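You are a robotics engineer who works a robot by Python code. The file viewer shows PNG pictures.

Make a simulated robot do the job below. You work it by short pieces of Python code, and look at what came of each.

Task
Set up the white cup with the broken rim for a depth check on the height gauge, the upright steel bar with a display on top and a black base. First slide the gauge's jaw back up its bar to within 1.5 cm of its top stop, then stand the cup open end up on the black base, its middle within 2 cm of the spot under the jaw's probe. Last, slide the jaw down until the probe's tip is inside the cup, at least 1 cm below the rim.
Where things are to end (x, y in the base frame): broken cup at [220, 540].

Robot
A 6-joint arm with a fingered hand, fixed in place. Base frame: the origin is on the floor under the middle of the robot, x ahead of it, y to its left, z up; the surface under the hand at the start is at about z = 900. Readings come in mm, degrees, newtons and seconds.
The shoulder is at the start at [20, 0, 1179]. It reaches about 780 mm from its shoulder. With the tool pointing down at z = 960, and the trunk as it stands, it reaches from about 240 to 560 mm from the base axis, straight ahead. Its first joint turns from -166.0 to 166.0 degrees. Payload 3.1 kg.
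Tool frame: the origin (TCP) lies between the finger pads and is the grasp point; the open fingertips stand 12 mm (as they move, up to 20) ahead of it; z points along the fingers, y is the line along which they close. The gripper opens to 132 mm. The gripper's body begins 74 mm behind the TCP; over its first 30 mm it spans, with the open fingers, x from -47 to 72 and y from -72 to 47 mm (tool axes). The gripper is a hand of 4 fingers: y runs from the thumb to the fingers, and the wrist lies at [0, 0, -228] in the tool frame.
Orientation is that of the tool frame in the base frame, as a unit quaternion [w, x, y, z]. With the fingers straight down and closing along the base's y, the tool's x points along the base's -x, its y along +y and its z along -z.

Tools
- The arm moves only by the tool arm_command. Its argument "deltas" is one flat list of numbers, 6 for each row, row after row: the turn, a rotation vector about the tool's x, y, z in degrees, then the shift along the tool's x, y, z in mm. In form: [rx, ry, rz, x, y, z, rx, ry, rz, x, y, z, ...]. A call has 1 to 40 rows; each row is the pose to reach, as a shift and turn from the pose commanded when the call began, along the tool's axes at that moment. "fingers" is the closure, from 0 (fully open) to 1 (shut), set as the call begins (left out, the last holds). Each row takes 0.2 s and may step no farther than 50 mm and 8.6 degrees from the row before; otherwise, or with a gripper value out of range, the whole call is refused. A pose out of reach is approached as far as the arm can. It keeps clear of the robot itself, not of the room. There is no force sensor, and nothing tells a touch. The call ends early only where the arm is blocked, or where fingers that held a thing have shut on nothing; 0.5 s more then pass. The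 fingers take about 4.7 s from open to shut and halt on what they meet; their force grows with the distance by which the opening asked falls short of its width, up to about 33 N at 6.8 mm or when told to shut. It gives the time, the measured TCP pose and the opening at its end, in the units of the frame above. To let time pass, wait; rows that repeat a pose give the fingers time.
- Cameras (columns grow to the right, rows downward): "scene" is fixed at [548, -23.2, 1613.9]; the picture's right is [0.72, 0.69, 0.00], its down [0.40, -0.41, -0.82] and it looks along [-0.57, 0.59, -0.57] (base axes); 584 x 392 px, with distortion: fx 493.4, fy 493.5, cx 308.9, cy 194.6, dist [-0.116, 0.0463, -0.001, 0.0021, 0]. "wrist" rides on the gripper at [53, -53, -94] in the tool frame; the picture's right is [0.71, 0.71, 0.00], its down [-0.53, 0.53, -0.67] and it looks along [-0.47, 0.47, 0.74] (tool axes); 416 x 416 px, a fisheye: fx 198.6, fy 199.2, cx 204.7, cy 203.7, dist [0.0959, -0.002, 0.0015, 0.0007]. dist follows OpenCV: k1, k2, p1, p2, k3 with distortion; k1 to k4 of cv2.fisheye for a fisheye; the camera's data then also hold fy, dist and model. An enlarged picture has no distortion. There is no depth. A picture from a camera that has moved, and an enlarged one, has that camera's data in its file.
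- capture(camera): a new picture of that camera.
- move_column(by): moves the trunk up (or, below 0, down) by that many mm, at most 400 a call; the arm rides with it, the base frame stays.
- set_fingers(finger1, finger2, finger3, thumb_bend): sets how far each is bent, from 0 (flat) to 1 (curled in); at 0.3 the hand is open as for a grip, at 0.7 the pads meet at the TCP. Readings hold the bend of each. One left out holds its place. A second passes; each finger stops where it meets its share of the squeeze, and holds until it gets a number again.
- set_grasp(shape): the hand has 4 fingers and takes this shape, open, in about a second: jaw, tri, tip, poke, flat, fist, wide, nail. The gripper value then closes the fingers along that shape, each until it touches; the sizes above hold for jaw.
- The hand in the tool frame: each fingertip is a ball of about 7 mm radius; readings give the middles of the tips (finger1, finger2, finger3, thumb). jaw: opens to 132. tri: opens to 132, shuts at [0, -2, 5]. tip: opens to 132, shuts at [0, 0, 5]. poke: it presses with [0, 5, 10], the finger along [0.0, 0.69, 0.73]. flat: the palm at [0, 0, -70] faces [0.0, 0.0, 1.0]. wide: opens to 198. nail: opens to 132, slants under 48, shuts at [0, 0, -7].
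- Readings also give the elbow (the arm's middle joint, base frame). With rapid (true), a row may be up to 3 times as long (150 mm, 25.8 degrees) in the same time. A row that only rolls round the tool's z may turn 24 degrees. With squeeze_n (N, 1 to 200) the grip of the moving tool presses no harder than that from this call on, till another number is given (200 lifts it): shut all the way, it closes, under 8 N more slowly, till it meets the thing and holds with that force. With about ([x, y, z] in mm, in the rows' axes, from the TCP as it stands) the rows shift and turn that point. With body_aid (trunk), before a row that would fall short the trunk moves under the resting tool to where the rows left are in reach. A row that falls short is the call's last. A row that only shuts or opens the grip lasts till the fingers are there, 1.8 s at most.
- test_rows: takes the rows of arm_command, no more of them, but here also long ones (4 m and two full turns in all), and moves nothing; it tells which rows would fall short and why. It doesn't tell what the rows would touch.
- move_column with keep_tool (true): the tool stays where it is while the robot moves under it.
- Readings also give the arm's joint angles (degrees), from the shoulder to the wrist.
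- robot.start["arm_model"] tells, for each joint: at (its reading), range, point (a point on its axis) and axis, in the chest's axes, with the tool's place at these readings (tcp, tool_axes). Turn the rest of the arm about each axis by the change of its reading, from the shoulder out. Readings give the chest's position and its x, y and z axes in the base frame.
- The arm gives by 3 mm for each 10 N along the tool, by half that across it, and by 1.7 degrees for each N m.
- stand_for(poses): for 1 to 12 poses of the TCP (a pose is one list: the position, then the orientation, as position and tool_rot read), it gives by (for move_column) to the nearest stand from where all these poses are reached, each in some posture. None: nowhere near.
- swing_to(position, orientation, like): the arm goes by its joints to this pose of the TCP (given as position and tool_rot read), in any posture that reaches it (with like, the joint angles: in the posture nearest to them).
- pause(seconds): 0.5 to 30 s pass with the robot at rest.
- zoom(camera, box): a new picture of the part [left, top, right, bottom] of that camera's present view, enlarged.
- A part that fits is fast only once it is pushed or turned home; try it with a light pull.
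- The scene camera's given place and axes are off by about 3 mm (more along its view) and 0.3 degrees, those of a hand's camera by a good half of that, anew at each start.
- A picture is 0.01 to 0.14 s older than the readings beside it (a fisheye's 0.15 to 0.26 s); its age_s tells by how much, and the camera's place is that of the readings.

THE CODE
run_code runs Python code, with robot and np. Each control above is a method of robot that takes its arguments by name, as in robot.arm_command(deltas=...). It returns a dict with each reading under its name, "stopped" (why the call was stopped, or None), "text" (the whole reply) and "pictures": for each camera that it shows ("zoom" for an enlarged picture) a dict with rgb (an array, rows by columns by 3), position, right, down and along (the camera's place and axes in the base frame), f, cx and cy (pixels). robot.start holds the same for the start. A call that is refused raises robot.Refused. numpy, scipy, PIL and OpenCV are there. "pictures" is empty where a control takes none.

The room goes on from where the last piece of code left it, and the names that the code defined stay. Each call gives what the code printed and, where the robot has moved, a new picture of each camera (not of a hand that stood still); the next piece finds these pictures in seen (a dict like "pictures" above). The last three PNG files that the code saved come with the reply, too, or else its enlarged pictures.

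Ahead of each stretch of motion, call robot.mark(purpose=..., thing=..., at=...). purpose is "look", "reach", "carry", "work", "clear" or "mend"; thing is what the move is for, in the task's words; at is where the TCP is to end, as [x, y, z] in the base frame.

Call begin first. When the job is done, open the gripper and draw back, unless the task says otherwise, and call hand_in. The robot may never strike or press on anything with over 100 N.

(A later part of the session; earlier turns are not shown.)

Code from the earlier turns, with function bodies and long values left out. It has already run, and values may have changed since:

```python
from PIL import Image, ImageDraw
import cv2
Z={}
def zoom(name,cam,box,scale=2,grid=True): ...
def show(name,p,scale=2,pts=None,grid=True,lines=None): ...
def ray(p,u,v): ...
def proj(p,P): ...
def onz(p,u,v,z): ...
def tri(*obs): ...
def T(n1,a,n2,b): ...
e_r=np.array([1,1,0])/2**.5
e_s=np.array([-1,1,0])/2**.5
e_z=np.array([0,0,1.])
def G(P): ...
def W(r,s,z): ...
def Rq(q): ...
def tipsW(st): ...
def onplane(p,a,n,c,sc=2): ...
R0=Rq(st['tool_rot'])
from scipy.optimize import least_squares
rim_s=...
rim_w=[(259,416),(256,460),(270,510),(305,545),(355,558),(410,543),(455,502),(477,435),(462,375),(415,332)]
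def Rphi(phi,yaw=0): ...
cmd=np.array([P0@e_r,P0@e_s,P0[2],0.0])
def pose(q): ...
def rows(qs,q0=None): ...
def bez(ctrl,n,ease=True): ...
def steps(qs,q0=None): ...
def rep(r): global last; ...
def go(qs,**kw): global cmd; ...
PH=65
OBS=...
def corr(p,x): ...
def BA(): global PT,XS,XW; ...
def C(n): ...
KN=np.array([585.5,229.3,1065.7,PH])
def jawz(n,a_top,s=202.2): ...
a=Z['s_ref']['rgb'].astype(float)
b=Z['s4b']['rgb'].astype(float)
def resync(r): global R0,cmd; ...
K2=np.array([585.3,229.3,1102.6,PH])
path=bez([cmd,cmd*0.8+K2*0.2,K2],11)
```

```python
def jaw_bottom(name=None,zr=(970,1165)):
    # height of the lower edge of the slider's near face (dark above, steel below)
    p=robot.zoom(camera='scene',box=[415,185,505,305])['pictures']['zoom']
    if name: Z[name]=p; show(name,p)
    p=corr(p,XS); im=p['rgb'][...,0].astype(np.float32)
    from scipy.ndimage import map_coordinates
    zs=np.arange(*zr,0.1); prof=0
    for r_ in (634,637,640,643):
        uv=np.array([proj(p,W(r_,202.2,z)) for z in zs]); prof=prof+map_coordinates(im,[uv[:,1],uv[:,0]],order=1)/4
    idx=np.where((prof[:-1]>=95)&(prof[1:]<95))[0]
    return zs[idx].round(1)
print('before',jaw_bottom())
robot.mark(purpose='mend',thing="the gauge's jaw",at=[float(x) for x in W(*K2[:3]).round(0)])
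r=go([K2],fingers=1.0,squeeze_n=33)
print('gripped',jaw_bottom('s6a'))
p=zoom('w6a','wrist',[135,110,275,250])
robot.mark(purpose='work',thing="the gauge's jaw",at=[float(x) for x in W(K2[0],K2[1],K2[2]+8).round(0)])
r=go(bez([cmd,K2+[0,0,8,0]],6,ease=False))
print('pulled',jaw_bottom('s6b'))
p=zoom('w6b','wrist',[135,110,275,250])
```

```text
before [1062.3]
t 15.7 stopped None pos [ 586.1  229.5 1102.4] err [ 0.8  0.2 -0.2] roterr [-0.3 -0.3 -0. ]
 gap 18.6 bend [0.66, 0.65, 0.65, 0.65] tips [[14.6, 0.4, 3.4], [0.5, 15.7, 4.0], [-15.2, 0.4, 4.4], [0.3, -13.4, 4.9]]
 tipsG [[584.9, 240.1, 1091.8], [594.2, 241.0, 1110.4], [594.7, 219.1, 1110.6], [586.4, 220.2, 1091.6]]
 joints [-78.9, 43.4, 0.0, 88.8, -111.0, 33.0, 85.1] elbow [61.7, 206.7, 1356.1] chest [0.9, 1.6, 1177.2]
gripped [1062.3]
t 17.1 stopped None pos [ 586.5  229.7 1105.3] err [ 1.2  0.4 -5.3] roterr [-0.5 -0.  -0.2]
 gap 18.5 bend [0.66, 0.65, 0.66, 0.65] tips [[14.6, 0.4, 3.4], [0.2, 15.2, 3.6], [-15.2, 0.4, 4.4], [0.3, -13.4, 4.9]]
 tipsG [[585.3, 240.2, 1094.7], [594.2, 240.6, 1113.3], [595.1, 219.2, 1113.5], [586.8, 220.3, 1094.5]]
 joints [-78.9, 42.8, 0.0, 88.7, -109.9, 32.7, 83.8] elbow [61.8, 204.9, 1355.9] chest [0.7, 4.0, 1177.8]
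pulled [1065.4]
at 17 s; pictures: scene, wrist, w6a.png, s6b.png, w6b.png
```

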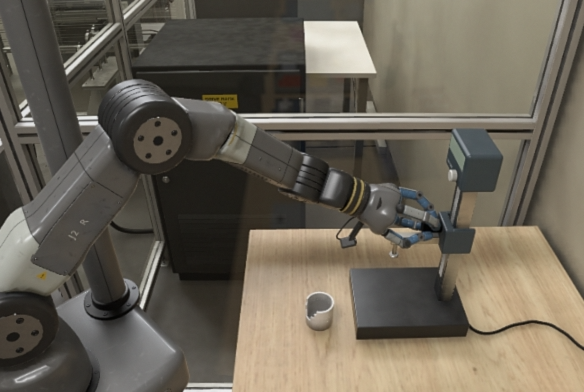

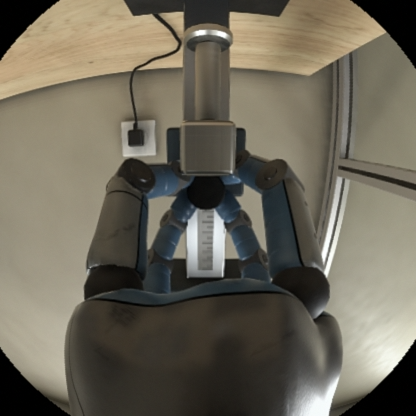

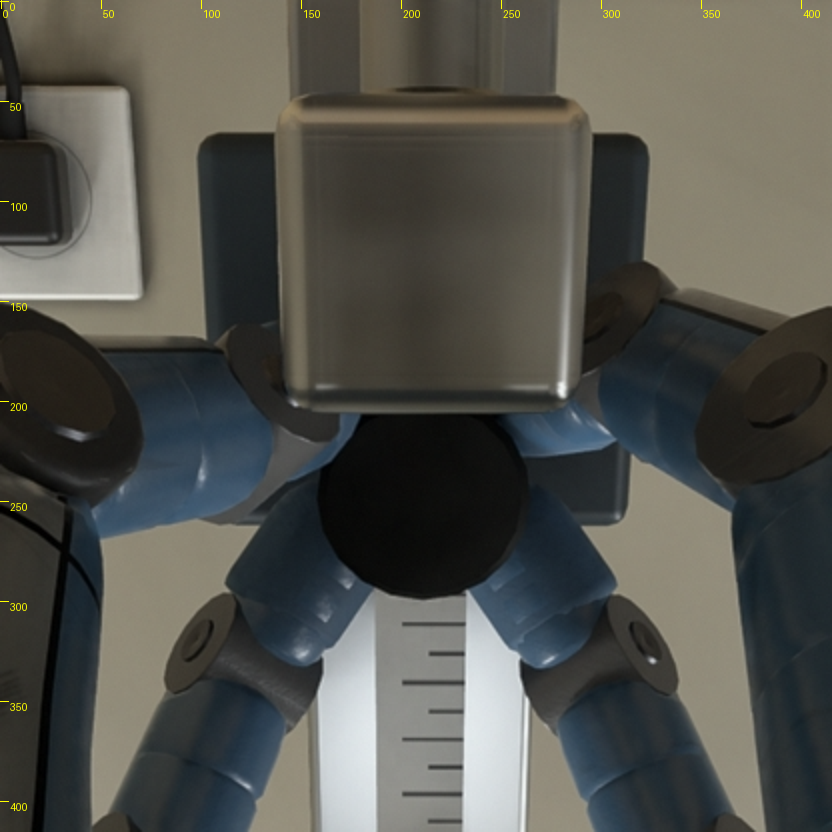

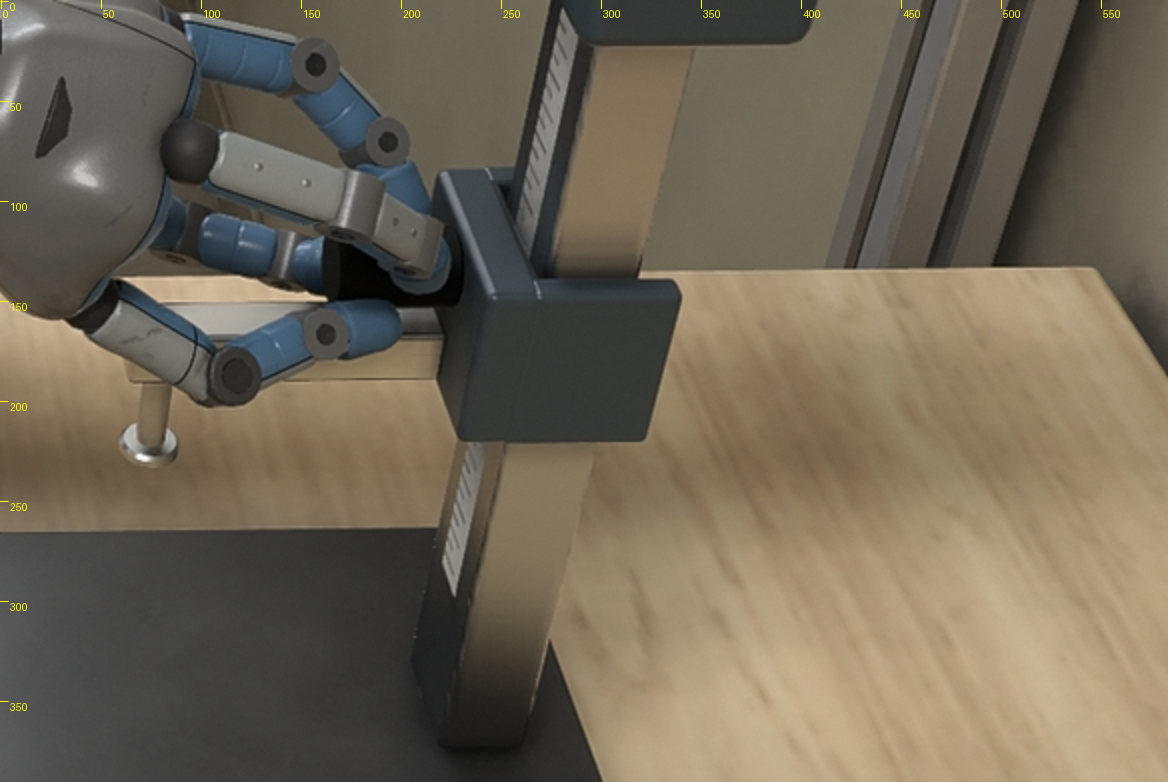

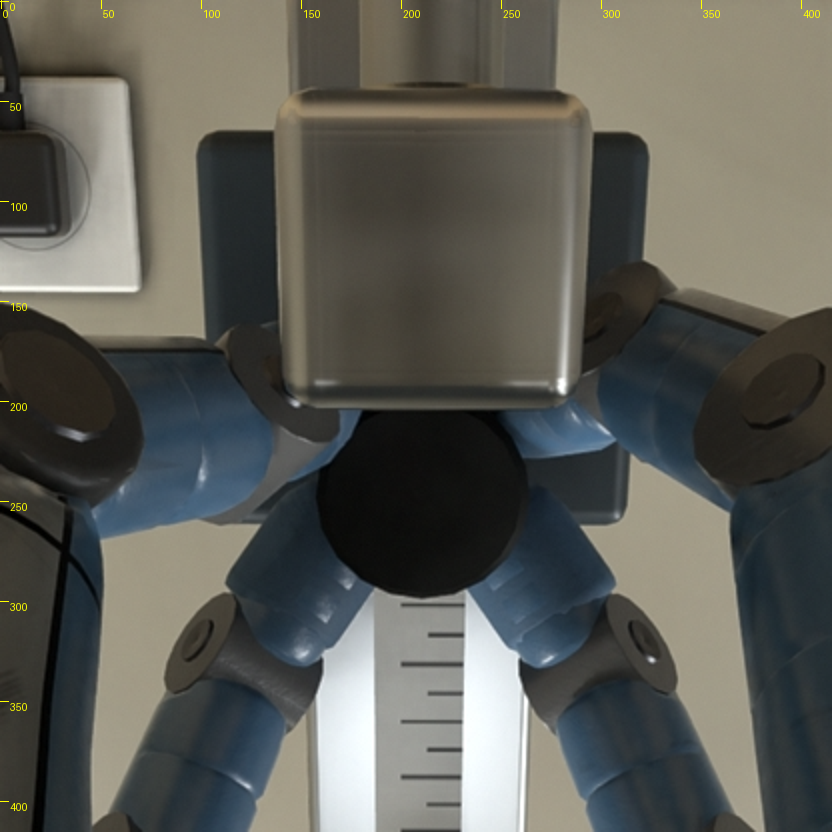

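```python
robot.mark(purpose='work',thing="the gauge's jaw",at=[float(x) for x in W(K2[0],K2[1],K2[2]+12).round(0)])
r=go(bez([cmd,K2+[0,0,12,0]],3,ease=False))
print('pulled',jaw_bottom('s7'))
p=zoom('w7','wrist',[135,110,275,250])
```

```text
t 17.9 stopped None pos [ 586.5  229.7 1105.7] err [ 1.2  0.4 -8.9] roterr [-0.3  0.3  0.1]
 gap 18.4 bend [0.66, 0.66, 0.66, 0.65] tips [[14.6, 0.4, 3.4], [0.2, 15.2, 3.6], [-15.2, 0.4, 4.4], [0.3, -13.4, 4.9]]
 tipsG [[585.2, 240.2, 1095.1], [594.2, 240.6, 1113.7], [595.2, 219.3, 1113.9], [586.8, 220.3, 1094.9]]
 joints [-78.9, 42.5, 0.0, 88.8, -109.2, 32.4, 83.1] elbow [61.5, 205.9, 1360.0] chest [2.1, 4.9, 1179.0]
pulled [1065.4]
at 18 s; pictures: scene, wrist, s7.png, w7.png
```

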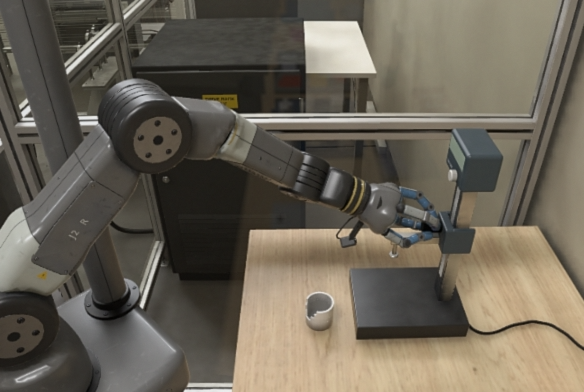

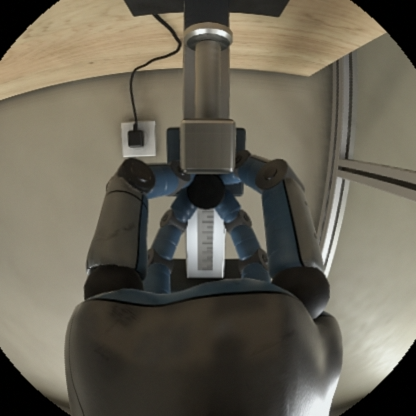

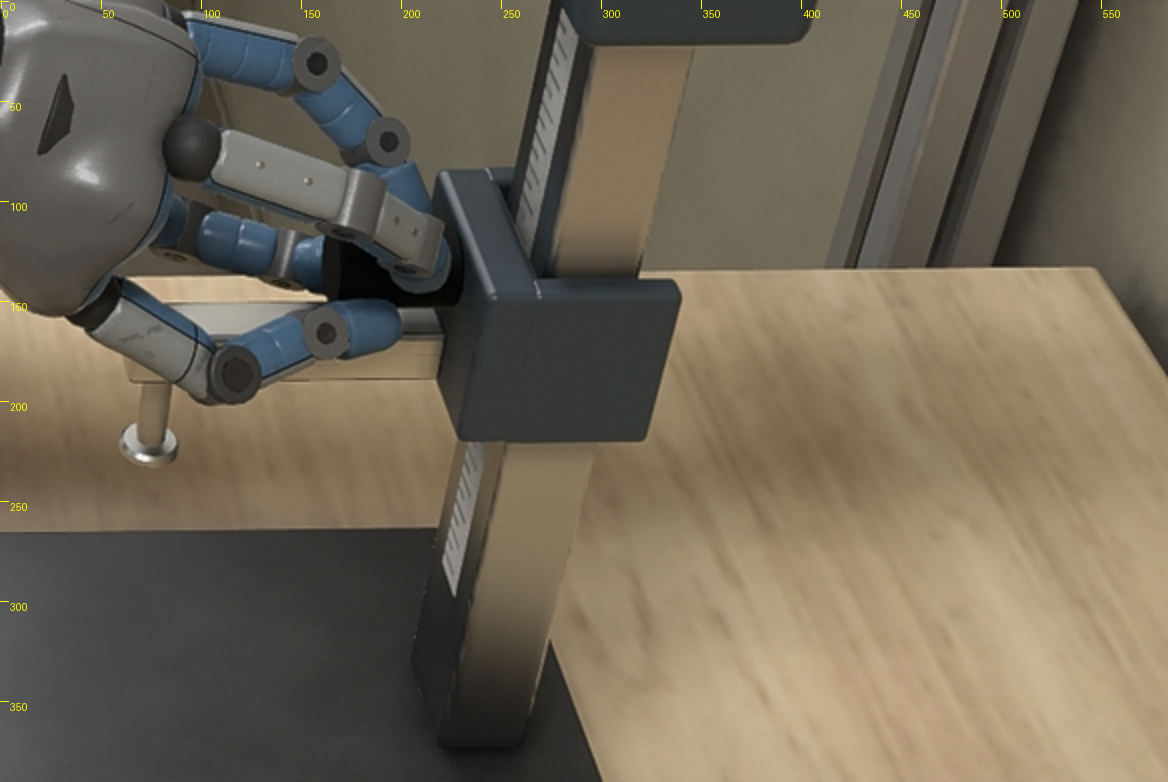

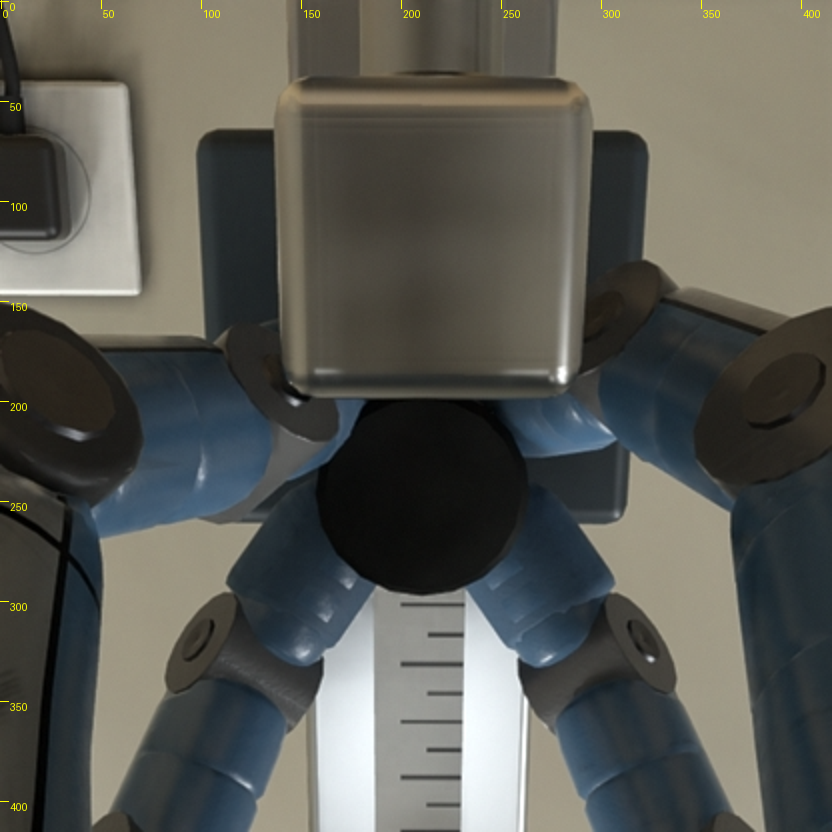

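```python
def fitcirc(obs,z0,c0=(408,206),R=25.5,fixR=False):
    def res(x):
        out=[]
        for nm,pts in obs:
            p=C(nm)
            for a in pts:
                Q=onplane(p,a,e_z,x[2]); out.append(np.hypot(Q@e_r-x[0],Q@e_s-x[1])-(R if fixR else x[3]))
        return out
    s=least_squares(res,[c0[0],c0[1],z0,R]); return s.x.round(2),np.abs(s.fun).max().round(2)
print('rim',fitcirc([('s_cup',rim_s),('w_cup',rim_w)],952))
for z in (900,901,902,903,904,905):
    print(z,G(onplane(C('s_cup'),(538,611),e_z,z)),G(onplane(C('w_cup'),(355,270),e_z,z)))
print('foot',[G(onplane(C('s7'),a,e_s,229.1)) for a in [(119,443),(179,445)]])
CUP=np.array([405.3,205.5,935,37])
path=bez([K2+[0,0,3,0],K2+[-5,0,5,0],[470,229,1150,62],[405.3,205.5,1110,37],CUP+[0,0,50,0]],18)
print(steps(path,K2+[0,0,3,0])); print(np.array(path).round(1))
print(robot.test_rows(deltas=rows(path+[CUP,CUP+[0,0,50,0],[528,229,985,37],[528,229,973,37],[450,229,1080,50]]))['text'])
```

```text
rim (array([406.54, 204.43, 952.89,  25.4 ]), np.float64(0.35))
900 [406.5 182.  900. ] [382.  204.5 900. ]
901 [406.4 181.2 901. ] [381.8 204.4 901. ]
902 [406.4 180.4 902. ] [381.6 204.3 902. ]
903 [406.3 179.6 903. ] [381.4 204.2 903. ]
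904 [406.3 178.8 904. ] [381.1 204.1 904. ]
905 [406.2 177.9 905. ] [380.9 204.  905. ]
foot [array([ 526.4,  229.1, 1043.5]), array([ 542.7,  229.1, 1042.5])]
(np.float64(20.5), np.float64(3.4))
[[ 584.4  229.3 1105.9   65. ]
 [ 581.8  229.3 1106.9   64.9]
 [ 576.7  229.2 1108.6   64.7]
 [ 568.3  228.9 1111.1   64.3]
 [ 556.5  228.4 1114.1   63.5]
 [ 541.3  227.5 1117.    62.2]
 [ 523.6  226.1 1118.9   60.4]
 [ 504.3  224.2 1119.    58. ]
 [ 484.6  221.8 1116.3   55.1]
 [ 465.7  219.  1110.3   51.9]
 [ 448.6  216.  1100.5   48.5]
 [ 434.2  213.1 1087.2   45.3]
 [ 422.9  210.5 1070.7   42.4]
 [ 414.8  208.4 1052.    40.1]
 [ 409.6  206.9 1032.5   38.5]
 [ 406.7  206.  1013.7   37.5]
 [ 405.5  205.6  997.3   37.1]
 [ 405.3  205.5  985.    37. ]]
every row is in reach
fingertips at the last pose, as now bent (base frame): [[146.0, 485.0, 1068.0], [155.0, 495.0, 1085.0], [170.0, 480.0, 1085.0], [161.0, 471.0, 1068.0]]
at 18 s; pictures: scene, wrist
```

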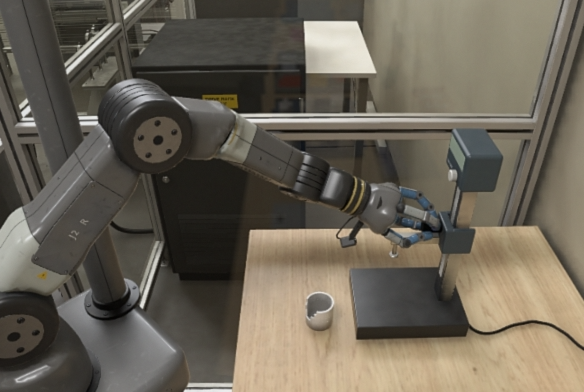

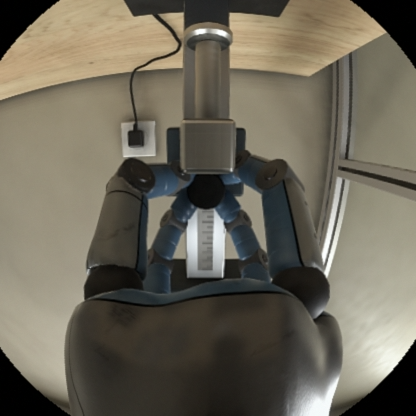

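```python
K3=K2+[0,0,3.5,0]
robot.mark(purpose='clear',thing="the gauge's jaw",at=[float(x) for x in W(*K3[:3]).round(0)])
r=go([K2+[0,0,7,0],K3],fingers=0.80)
CUP=np.array([404.3,204.0,936,37])
robot.mark(purpose='reach',thing="the white cup with the broken rim",at=[float(x) for x in W(*CUP[:3]).round(0)])
path=bez([K3,K3+[-25,0,8,0],[470,229,1155,62],[404.3,204,1110,37],CUP+[0,0,50,0]],16)
print(steps(path))
r=go(path,fingers=0.46)
print('jaw',jaw_bottom())
p=zoom('s8','scene',[250,240,400,341]); show('s8',C('s8'),pts=tipsW(last))
```

```text
t 18.9 stopped None pos [ 585.3  230.9 1105.2] err [ 0.   1.6 -0.9] roterr [-0.1  0.1  0.1]
 gap 24.7 bend [0.63, 0.63, 0.63, 0.63] tips [[19.3, -0.6, 4.1], [-0.3, 18.4, 4.9], [-17.7, -0.2, 5.0], [0.2, -18.7, 5.2]]
 tipsG [[583.1, 244.1, 1090.7], [595.4, 243.8, 1115.1], [595.1, 218.3, 1114.3], [584.4, 217.8, 1090.9]]
 joints [-78.8, 42.9, 0.0, 88.4, -109.5, 32.4, 83.4] elbow [59.4, 208.2, 1358.6] chest [1.2, 2.8, 1177.6]
(np.float64(23.2), np.float64(3.8))
t 22.6 stopped None pos [404.5 205.  986.2] err [0.2 1.  0.2] roterr [-0.2  0.2 -0.1]
 gap 70.9 bend [0.49, 0.49, 0.49, 0.48] tips [[42.0, -0.3, 4.9], [0.0, 42.0, 4.5], [-42.3, 0.2, 5.2], [-0.2, -42.2, 5.3]]
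 tipsG [[383.6, 234.4, 964.2], [431.0, 234.7, 1000.3], [431.7, 175.2, 1000.2], [383.9, 174.9, 964.3]]
 joints [-86.0, 32.5, 0.0, 119.5, -93.7, 23.3, 83.6] elbow [28.7, 174.8, 1393.1] chest [1.0, 2.5, 1177.5]
jaw [1065.4]
at 23 s; pictures: scene, wrist, s8.png
```

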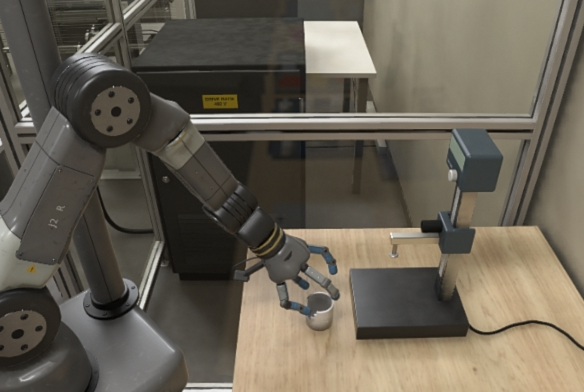

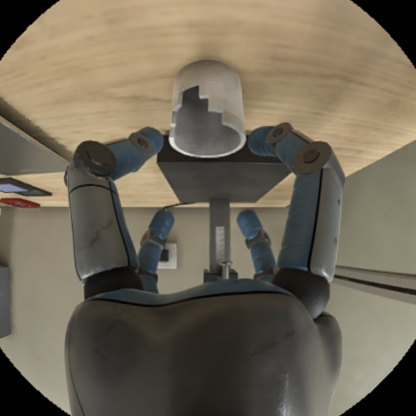

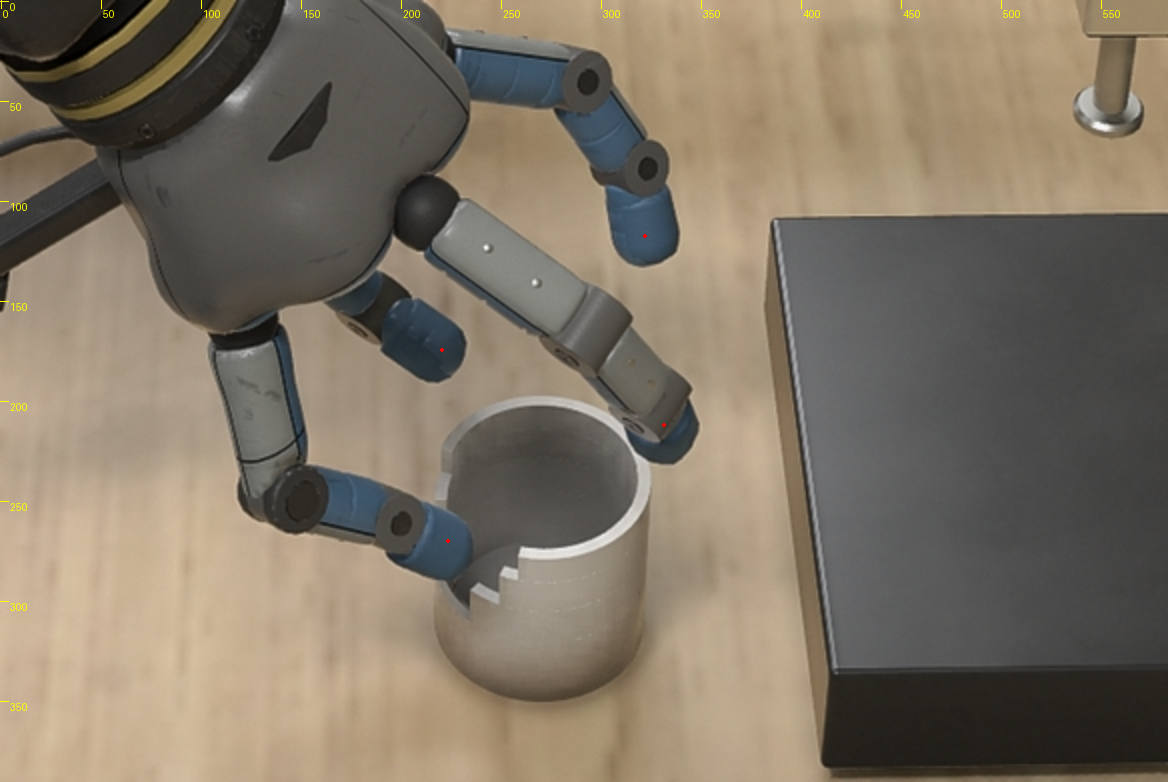

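```python
def circ(r_,s_,z,R=25.4,n=48): return [W(r_+R*np.cos(t),s_+R*np.sin(t),z) for t in np.linspace(0,2*np.pi,n,endpoint=False)]
p=zoom('w8','wrist',[148,50,268,170]); show('w8',C('w8'),pts=circ(406.5,204.4,952.9)+circ(406.5,204.4,903.5)+tipsW(last))
print(G(p['position']))
```

```text
[ 287.3  204.8 1015.1]
at 23 s; pictures: w8.png
```

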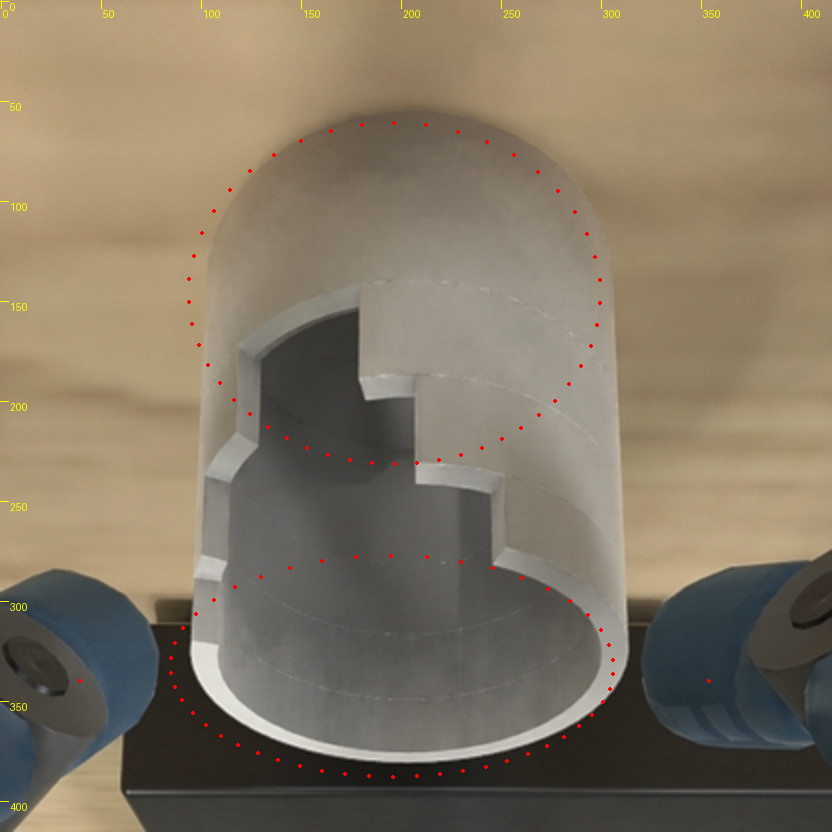

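```python
rim_w8=[(191,645),(205,695),(260,738),(330,758),(410,764),(500,755),(570,728),(615,688),(628,648),(615,612),(570,575),(505,547)]
print(fitcirc([('w8',rim_w8)],952,fixR=True))
OBS['rim near'].append(('w8',(191,641)));OBS['rim far'].append(('w8',(505,547)));OBS['notch near'].append(('w8',(238,348)))
OBS['base top front near'].append(('w8',(124,792)));OBS['base bot front near'].append(('w8',(123,624)))
OBS['base bot front near'].pop()
BA()
print(fitcirc([('w8',rim_w8)],952,fixR=True))
print(fitcirc([('s_cup',rim_s),('w_cup',rim_w),('w8',rim_w8)],952))
for z in (899,900,901,902,903): print(z,G(onplane(C('w8'),(410,110),e_z,z)),G(onplane(C('s_cup'),(538,611),e_z,z)))
```

```text
(array([406.99, 206.16, 950.83,  25.5 ]), np.float64(0.47))
[ 0.93 -0.12 -0.57 -0.01  0.22 -0.07] [ 0.51  0.49  0.62  0.05 -0.24  0.09] rms 0.46
base top front near [471.4 156.6 938.6]
base bot front near [470.7 155.6 907.1]
base top front far [471.3 303.7 939.2]
base top back near [668.7 155.3 939.9]
rim near [400.7 181.8 950.2]
rim far [383.4 215.6 950.1]
notch near [390.  187.9 921.8]
arm top front near [ 525.7  222.3 1045.6]
arm top front far [ 526.1  237.2 1045.4]
arm bot front near [ 525.6  222.3 1031.2]
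slider top front near [ 609.2  202.6 1074.1]
slider top front far [ 609.2  256.4 1073.8]
slider bot front near [ 608.8  202.7 1026.4]
knob face [ 576.6  229.6 1063. ]
button face [ 599.6  212.  1214.8]
screen low near [ 610.   193.2 1233.7]
screen low far [ 610.   266.8 1233.6]
screen top near [ 610.   192.9 1257.7]
(array([406.88, 206.67, 950.68,  25.5 ]), np.float64(0.43))
(array([407.08, 206.37, 950.57,  25.54]), np.float64(0.71))
899 [383.1 206.7 899. ] [406.9 182.7 899. ]
900 [382.3 206.7 900. ] [406.9 181.9 900. ]
901 [381.5 206.6 901. ] [406.8 181.1 901. ]
902 [380.6 206.6 902. ] [406.8 180.2 902. ]
903 [379.8 206.6 903. ] [406.7 179.4 903. ]
at 23 s; pictures: none, as the robot has not moved
```

```python
CUP=np.array([403.8,205.6,933.3,37])
robot.mark(purpose='reach',thing="the white cup with the broken rim",at=[float(x) for x in W(*CUP[:3]).round(0)])
path=bez([cmd,CUP+[0,0,26,0],CUP],7); print(steps(path))
r=go(path)
p=zoom('s9','scene',[265,265,385,346]); show('s9',C('s9'),pts=tipsW(last))
p=zoom('w9','wrist',[125,90,285,250])
```

```text
(np.float64(9.9), np.float64(0.0))
t 24.6 stopped None pos [402.8 204.6 932.8] err [-1.  -1.  -0.5] roterr [-0.2  0.2 -0.1]
 gap 70.9 bend [0.49, 0.49, 0.49, 0.48] tips [[42.0, -0.3, 4.9], [0.0, 42.0, 4.5], [-42.3, 0.2, 5.2], [-0.2, -42.2, 5.3]]
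 tipsG [[381.9, 234.0, 910.8], [429.3, 234.3, 946.9], [430.0, 174.8, 946.8], [382.2, 174.5, 910.9]]
 joints [-86.1, 42.3, 0.0, 117.9, -111.5, 25.2, 103.3] elbow [33.8, 207.7, 1358.9] chest [1.0, 2.5, 1177.5]
at 25 s; pictures: scene, wrist, s9.png, w9.png
```

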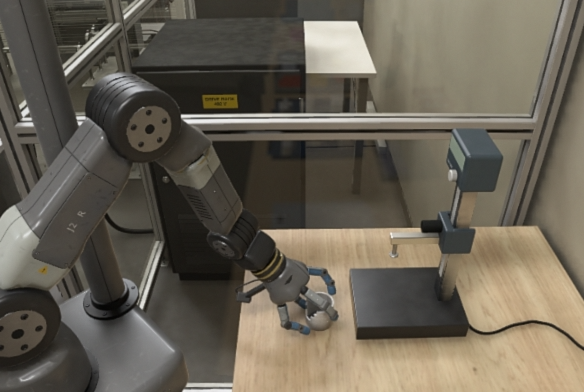

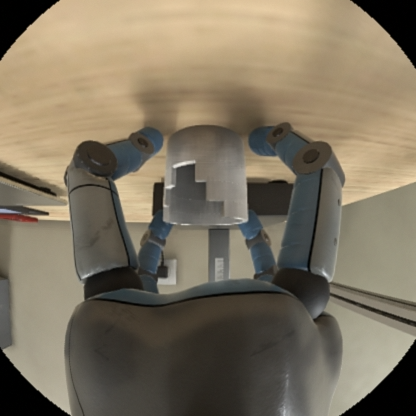

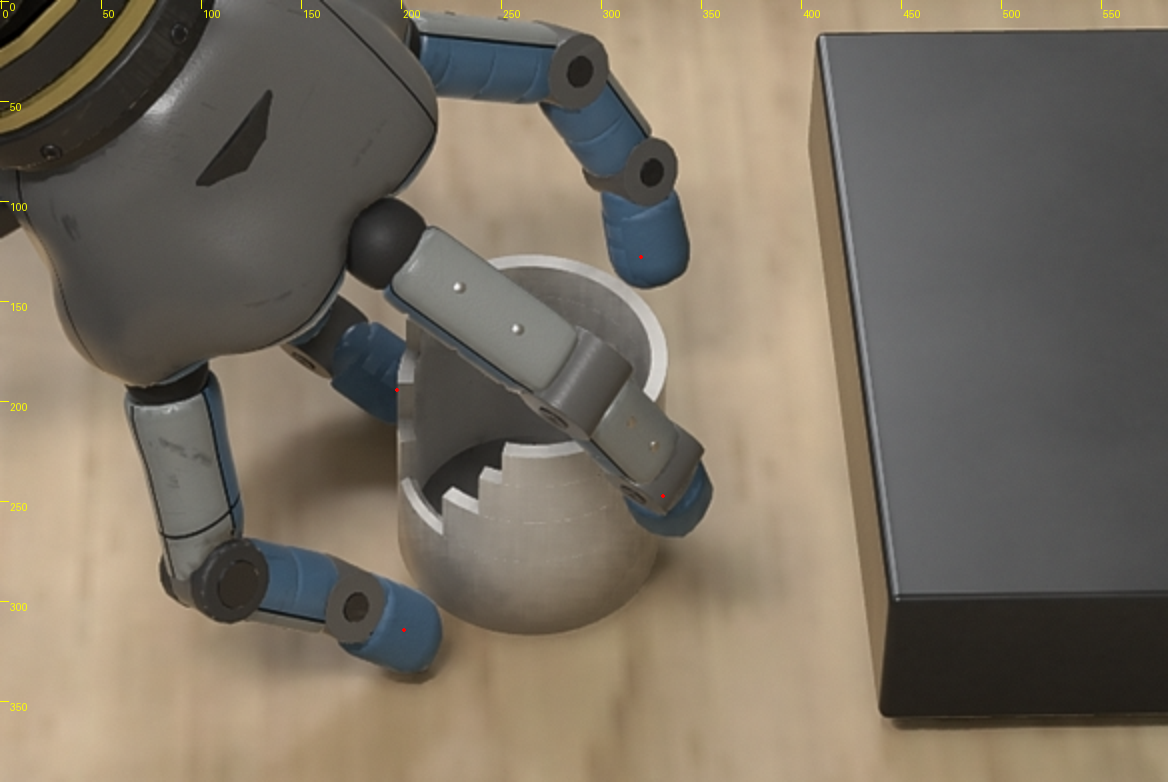

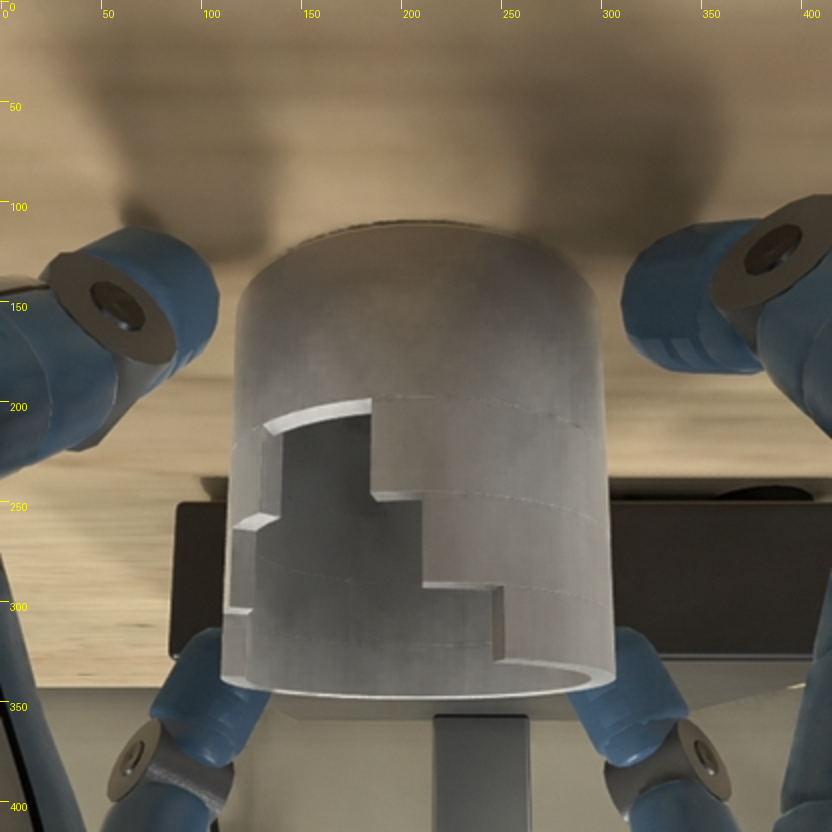

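```python
robot.mark(purpose='reach',thing="the white cup with the broken rim",at=[float(x) for x in W(*CUP[:3]).round(0)])
r=go([CUP],fingers=1.0,squeeze_n=8)
p=zoom('s10','scene',[265,265,385,346]); show('s10',C('s10'),pts=tipsW(last))
p=zoom('w10','wrist',[125,90,285,250])
```

```text
t 26.6 stopped None pos [404.3 205.2 933.3] err [ 0.5 -0.4  0. ] roterr [-0.1  0.2 -0. ]
 gap 50.8 bend [0.55, 0.55, 0.55, 0.55] tips [[31.3, 0.1, 5.4], [0.4, 32.1, 5.4], [-30.2, -0.6, 4.2], [-0.1, -31.3, 4.6]]
 tipsG [[389.9, 227.4, 915.7], [425.5, 228.2, 942.4], [423.6, 183.4, 942.5], [389.4, 183.0, 916.4]]
 joints [-86.0, 42.3, 0.0, 117.8, -111.4, 25.1, 103.1] elbow [36.1, 208.3, 1360.9] chest [0.9, 2.5, 1177.5]
at 27 s; pictures: scene, wrist, s10.png, w10.png
```

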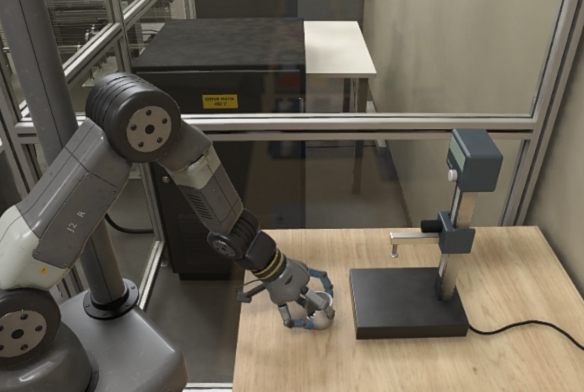

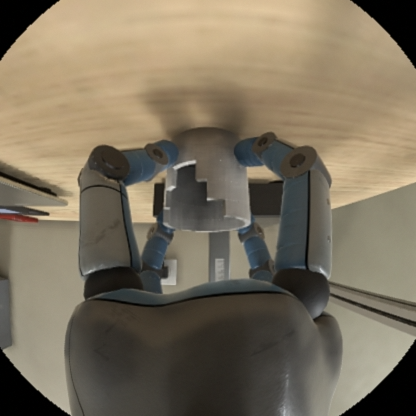

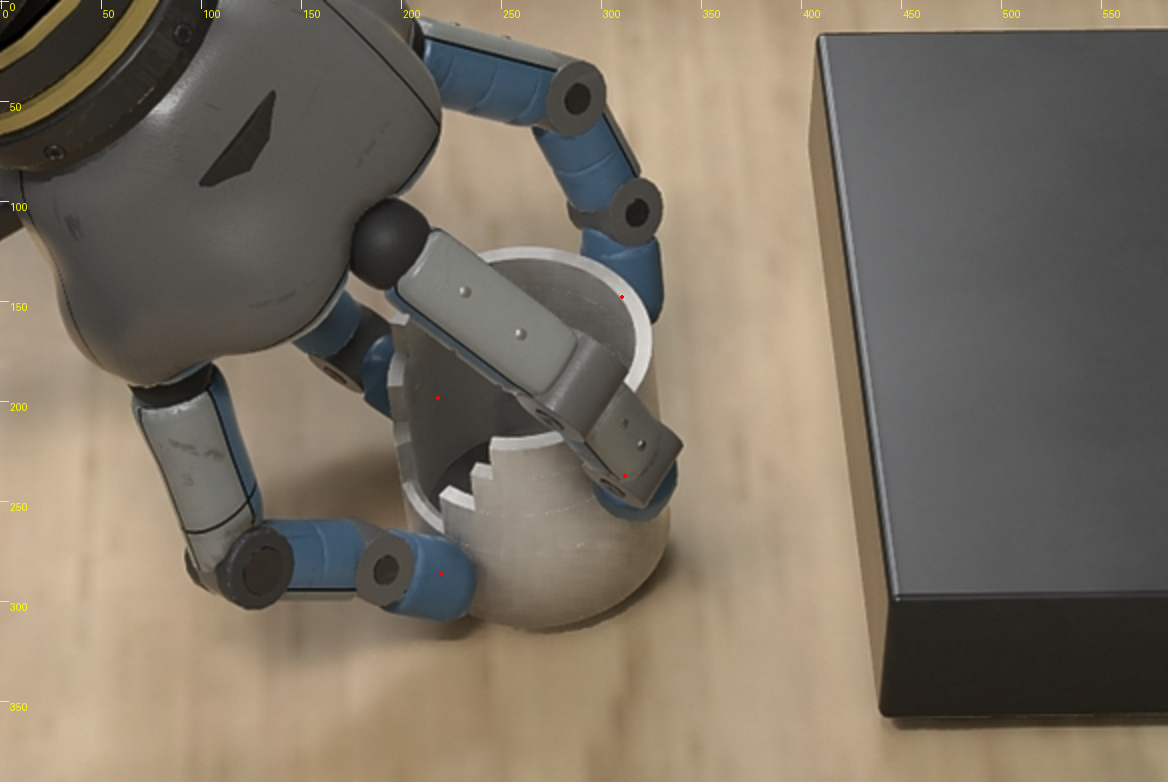

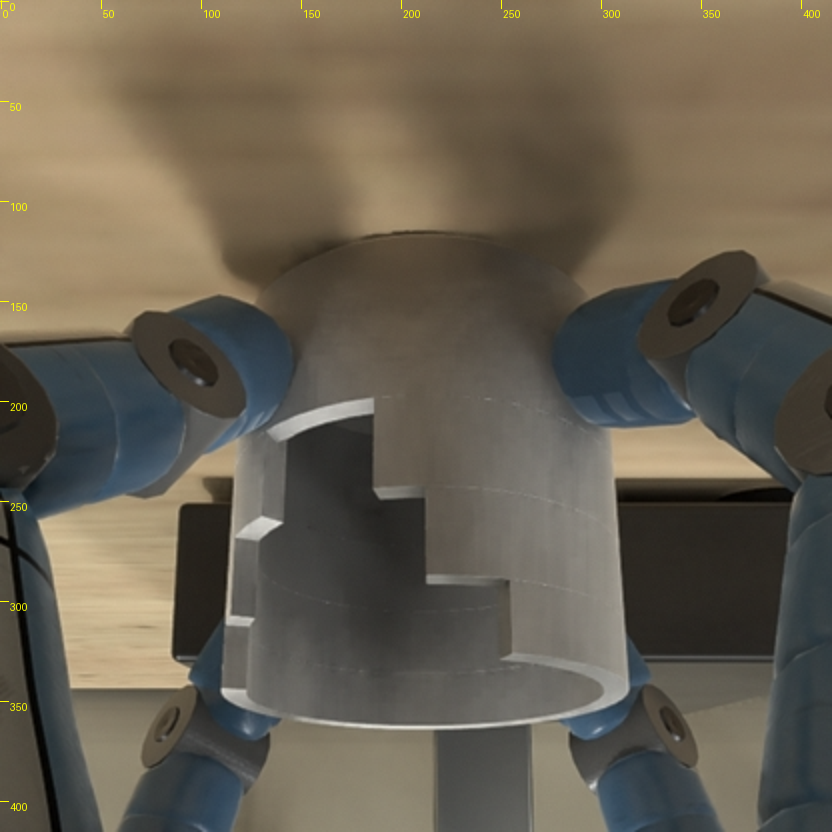

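```python
path=bez([CUP,CUP+[0,0,55,0],[415,218,992,37],[490,229.5,982,37]],11); print(steps(path)); print(np.array(path).round(1))
robot.mark(purpose='carry',thing="the white cup with the broken rim",at=[float(x) for x in W(528,229.5,971.5).round(0)])
r=go(path)
p=zoom('s11','scene',[310,215,450,325]); show('s11',C('s11'),pts=tipsW(last))
p=zoom('w11','wrist',[125,90,285,250])
```

```text
(np.float64(15.9), np.float64(0.0))
[[403.9 205.7 940.7  37. ]
 [404.4 206.1 951.   37. ]
 [405.9 207.2 961.9  37. ]
 [409.1 209.  971.8  37. ]
 [414.8 211.7 979.3  37. ]
 [423.6 214.9 984.   37. ]
 [435.6 218.5 986.1  37. ]
 [450.1 222.1 986.2  37. ]
 [465.6 225.3 984.9  37. ]
 [479.9 227.9 983.3  37. ]
 [490.  229.5 982.   37. ]]
t 29.4 stopped None pos [490.8 229.  980.9] err [ 0.8 -0.5 -1.1] roterr [-0.1  0.2 -0. ]
 gap 50.9 bend [0.55, 0.55, 0.55, 0.55] tips [[31.3, 0.1, 5.4], [0.4, 32.1, 5.4], [-30.8, 0.0, 4.3], [-0.1, -31.3, 4.6]]
 tipsG [[476.4, 251.2, 963.3], [512.0, 252.0, 990.0], [510.8, 207.3, 990.5], [475.9, 206.8, 964.0]]
 joints [-80.7, 44.5, 0.0, 95.8, -68.8, 22.1, 52.1] elbow [55.4, 214.1, 1353.8] chest [1.1, 2.6, 1177.5]
at 29 s; pictures: scene, wrist, s11.png, w11.png
```

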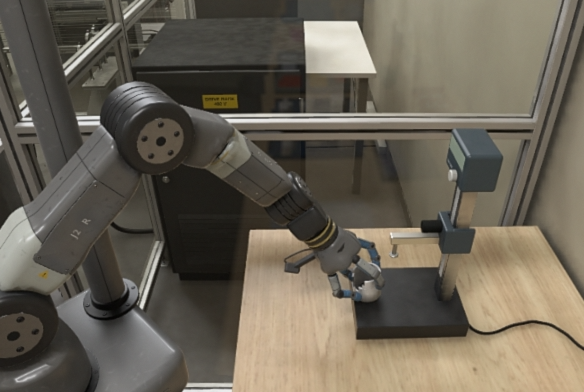

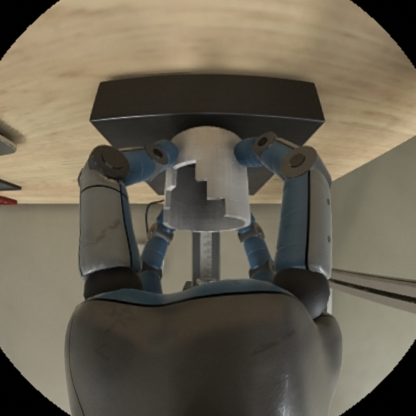

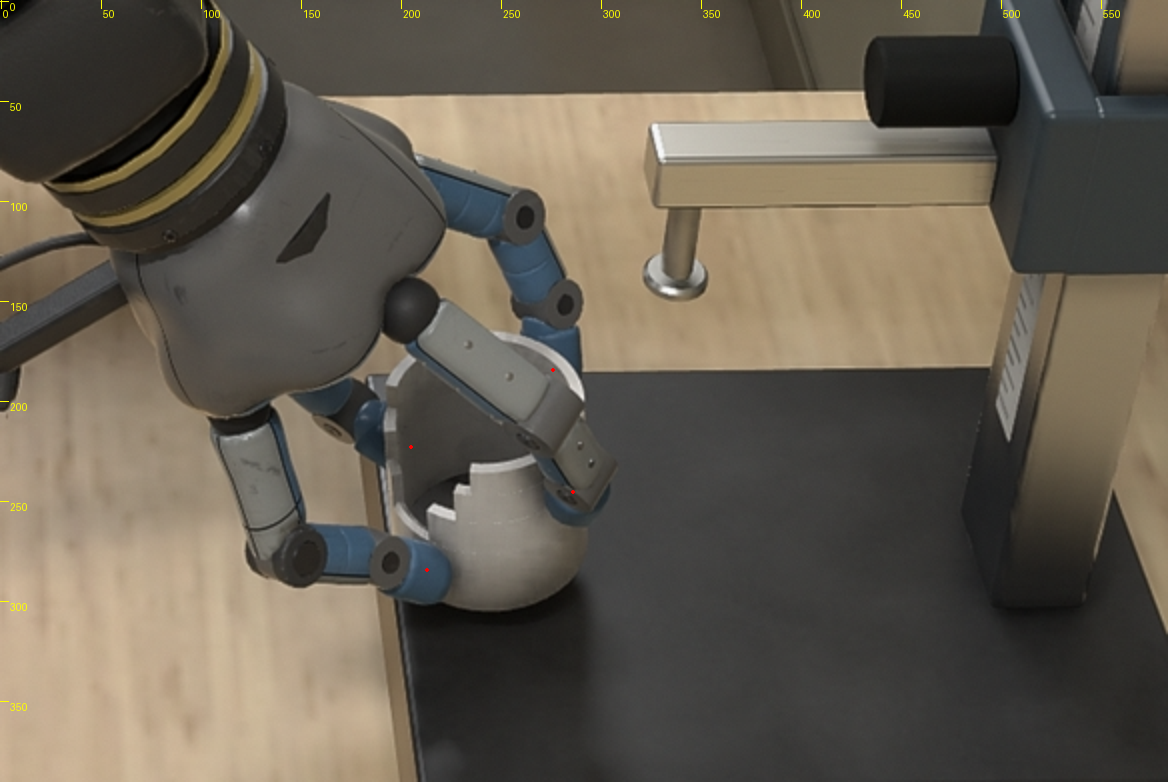

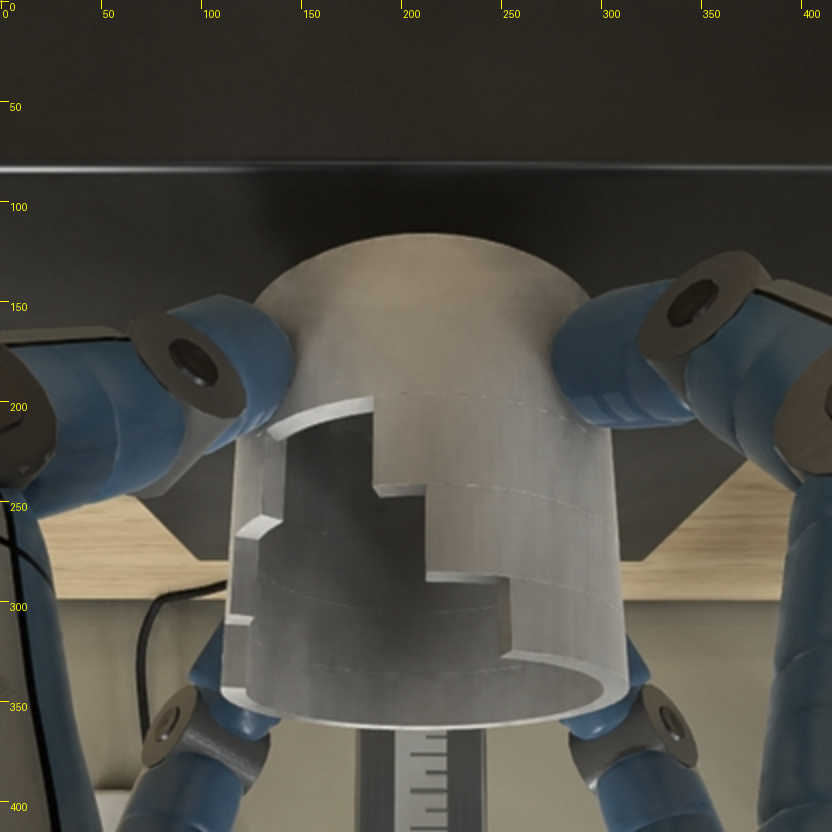

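```python
def fitcup(obs,x0,H=49.6,R=25.5):
    def res(x):
        B=W(*x[:3]); ax=W(np.tan(np.radians(x[3])),np.tan(np.radians(x[4])),1); ax/=np.linalg.norm(ax)
        u=np.cross(e_s,ax);u/=np.linalg.norm(u);v=np.cross(ax,u);t=np.linspace(0,2*np.pi,1440)
        out=[]
        for nm,h,pts in obs:
            p=C(nm);Q=B+ax*H*h+R*(np.outer(np.cos(t),u)+np.outer(np.sin(t),v))-p['position']
            uv=np.c_[p['cx']+p['f']*(Q@p['right'])/(Q@p['along']),p['cy']+p['f']*(Q@p['down'])/(Q@p['along'])].astype(np.float32)
            for a in pts: out.append(cv2.pointPolygonTest(uv,(a[0]/2-.5,a[1]/2-.5),True))
        return out
    s=least_squares(res,x0,diff_step=None,jac=lambda x:np.array([(np.array(res(x+d))-np.array(res(x-d)))/0.1 for d in np.eye(5)*0.05]).T); return s.x.round(1),np.abs(s.fun).max().round(2)
rim11=[(221,690),(240,706),(300,721),(360,728),(420,730),(500,727),(570,717),(615,702),(629,686),(610,672),(560,657),(513,650)]
bot11=[(255,300),(290,270),(350,243),(420,233),(490,241),(550,266),(588,297)]
print(fitcup([('w11',1,rim11),('w11',0,bot11)],[496,230,951,-7,1]))
print('base edge',G(onplane(C('w11'),(420,168),e_r,471.7)))
print('probe',[G(onplane(C('s11'),a,e_s,229.6)) for a in [(643,275),(708,276),(655,206)]])
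# palm's upper front edge for some tilts, TCP at r=528
for ph in (37,35,33,31):
    c,s_=np.cos(np.radians(ph)),np.sin(np.radians(ph))
    for nm,(dr,dz) in dict(foot=(526.5-528,1044-971),stem=(530.5-528,1055-971),arm=(525.5-528,1070-971),armtop=(525.5-528,1086-971)).items():
        print(ph,nm,'back',round(-dr*s_+dz*c),'up',round(dr*c+dz*s_),end=' | ')
    print()
```

```text
(array([ 4.958e+02,  2.303e+02,  9.499e+02, -6.200e+00,  1.000e-01]), np.float64(1.07))
base edge [471.7 229.9 937.3]
probe [array([ 526.9,  229.6, 1042.9]), array([ 543. ,  229.6, 1042.3]), array([ 527.6,  229.6, 1065.3])]
37 foot back 59 up 43 | 37 stem back 66 up 53 | 37 arm back 81 up 58 | 37 armtop back 93 up 67 | 
35 foot back 61 up 41 | 35 stem back 67 up 50 | 35 arm back 83 up 55 | 35 armtop back 96 up 64 | 
33 foot back 62 up 39 | 33 stem back 69 up 48 | 33 arm back 84 up 52 | 33 armtop back 98 up 61 | 
31 foot back 63 up 36 | 31 stem back 71 up 45 | 31 arm back 86 up 49 | 31 armtop back 100 up 57 |
at 29 s; pictures: none, as the robot has not moved
```

```python
PL=np.array([527.5,229.0,970.8,34])
path=bez([cmd,[515,229,977,35],[527.5,229,976,34],PL],9); print(np.array(path).round(1))
robot.mark(purpose='carry',thing="the white cup with the broken rim",at=[float(x) for x in W(*PL[:3]).round(0)])
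r=go(path)
print('jaw',jaw_bottom())
p=zoom('s12','scene',[330,225,460,325])
p=zoom('w12','wrist',[125,90,285,250])
```

```text
[[494.4 229.4 981.1  36.6]
 [501.  229.3 979.9  36.1]
 [508.3 229.2 978.5  35.5]
 [515.2 229.1 977.1  35. ]
 [520.7 229.  975.8  34.5]
 [524.5 229.  974.4  34.2]
 [526.5 229.  973.   34.1]
 [527.4 229.  971.7  34. ]
 [527.5 229.  970.8  34. ]]
t 31.7 stopped None pos [528.1 228.8 972.1] err [ 0.6 -0.2  1.3] roterr [-0.2  0.4 -0.1]
 gap 50.9 bend [0.55, 0.55, 0.55, 0.55] tips [[31.0, -0.7, 5.5], [0.4, 32.1, 5.4], [-30.8, 0.0, 4.3], [-0.1, -31.3, 4.6]]
 tipsG [[512.5, 250.2, 955.0], [549.7, 251.8, 979.9], [548.6, 207.1, 980.7], [512.2, 206.6, 956.1]]
 joints [-77.3, 51.5, 0.0, 81.9, -46.7, 24.3, 26.6] elbow [71.0, 228.3, 1325.4] chest [1.2, 2.4, 1177.6]
jaw [1065.6]
at 32 s; pictures: scene, wrist, s12.png, w12.png
```

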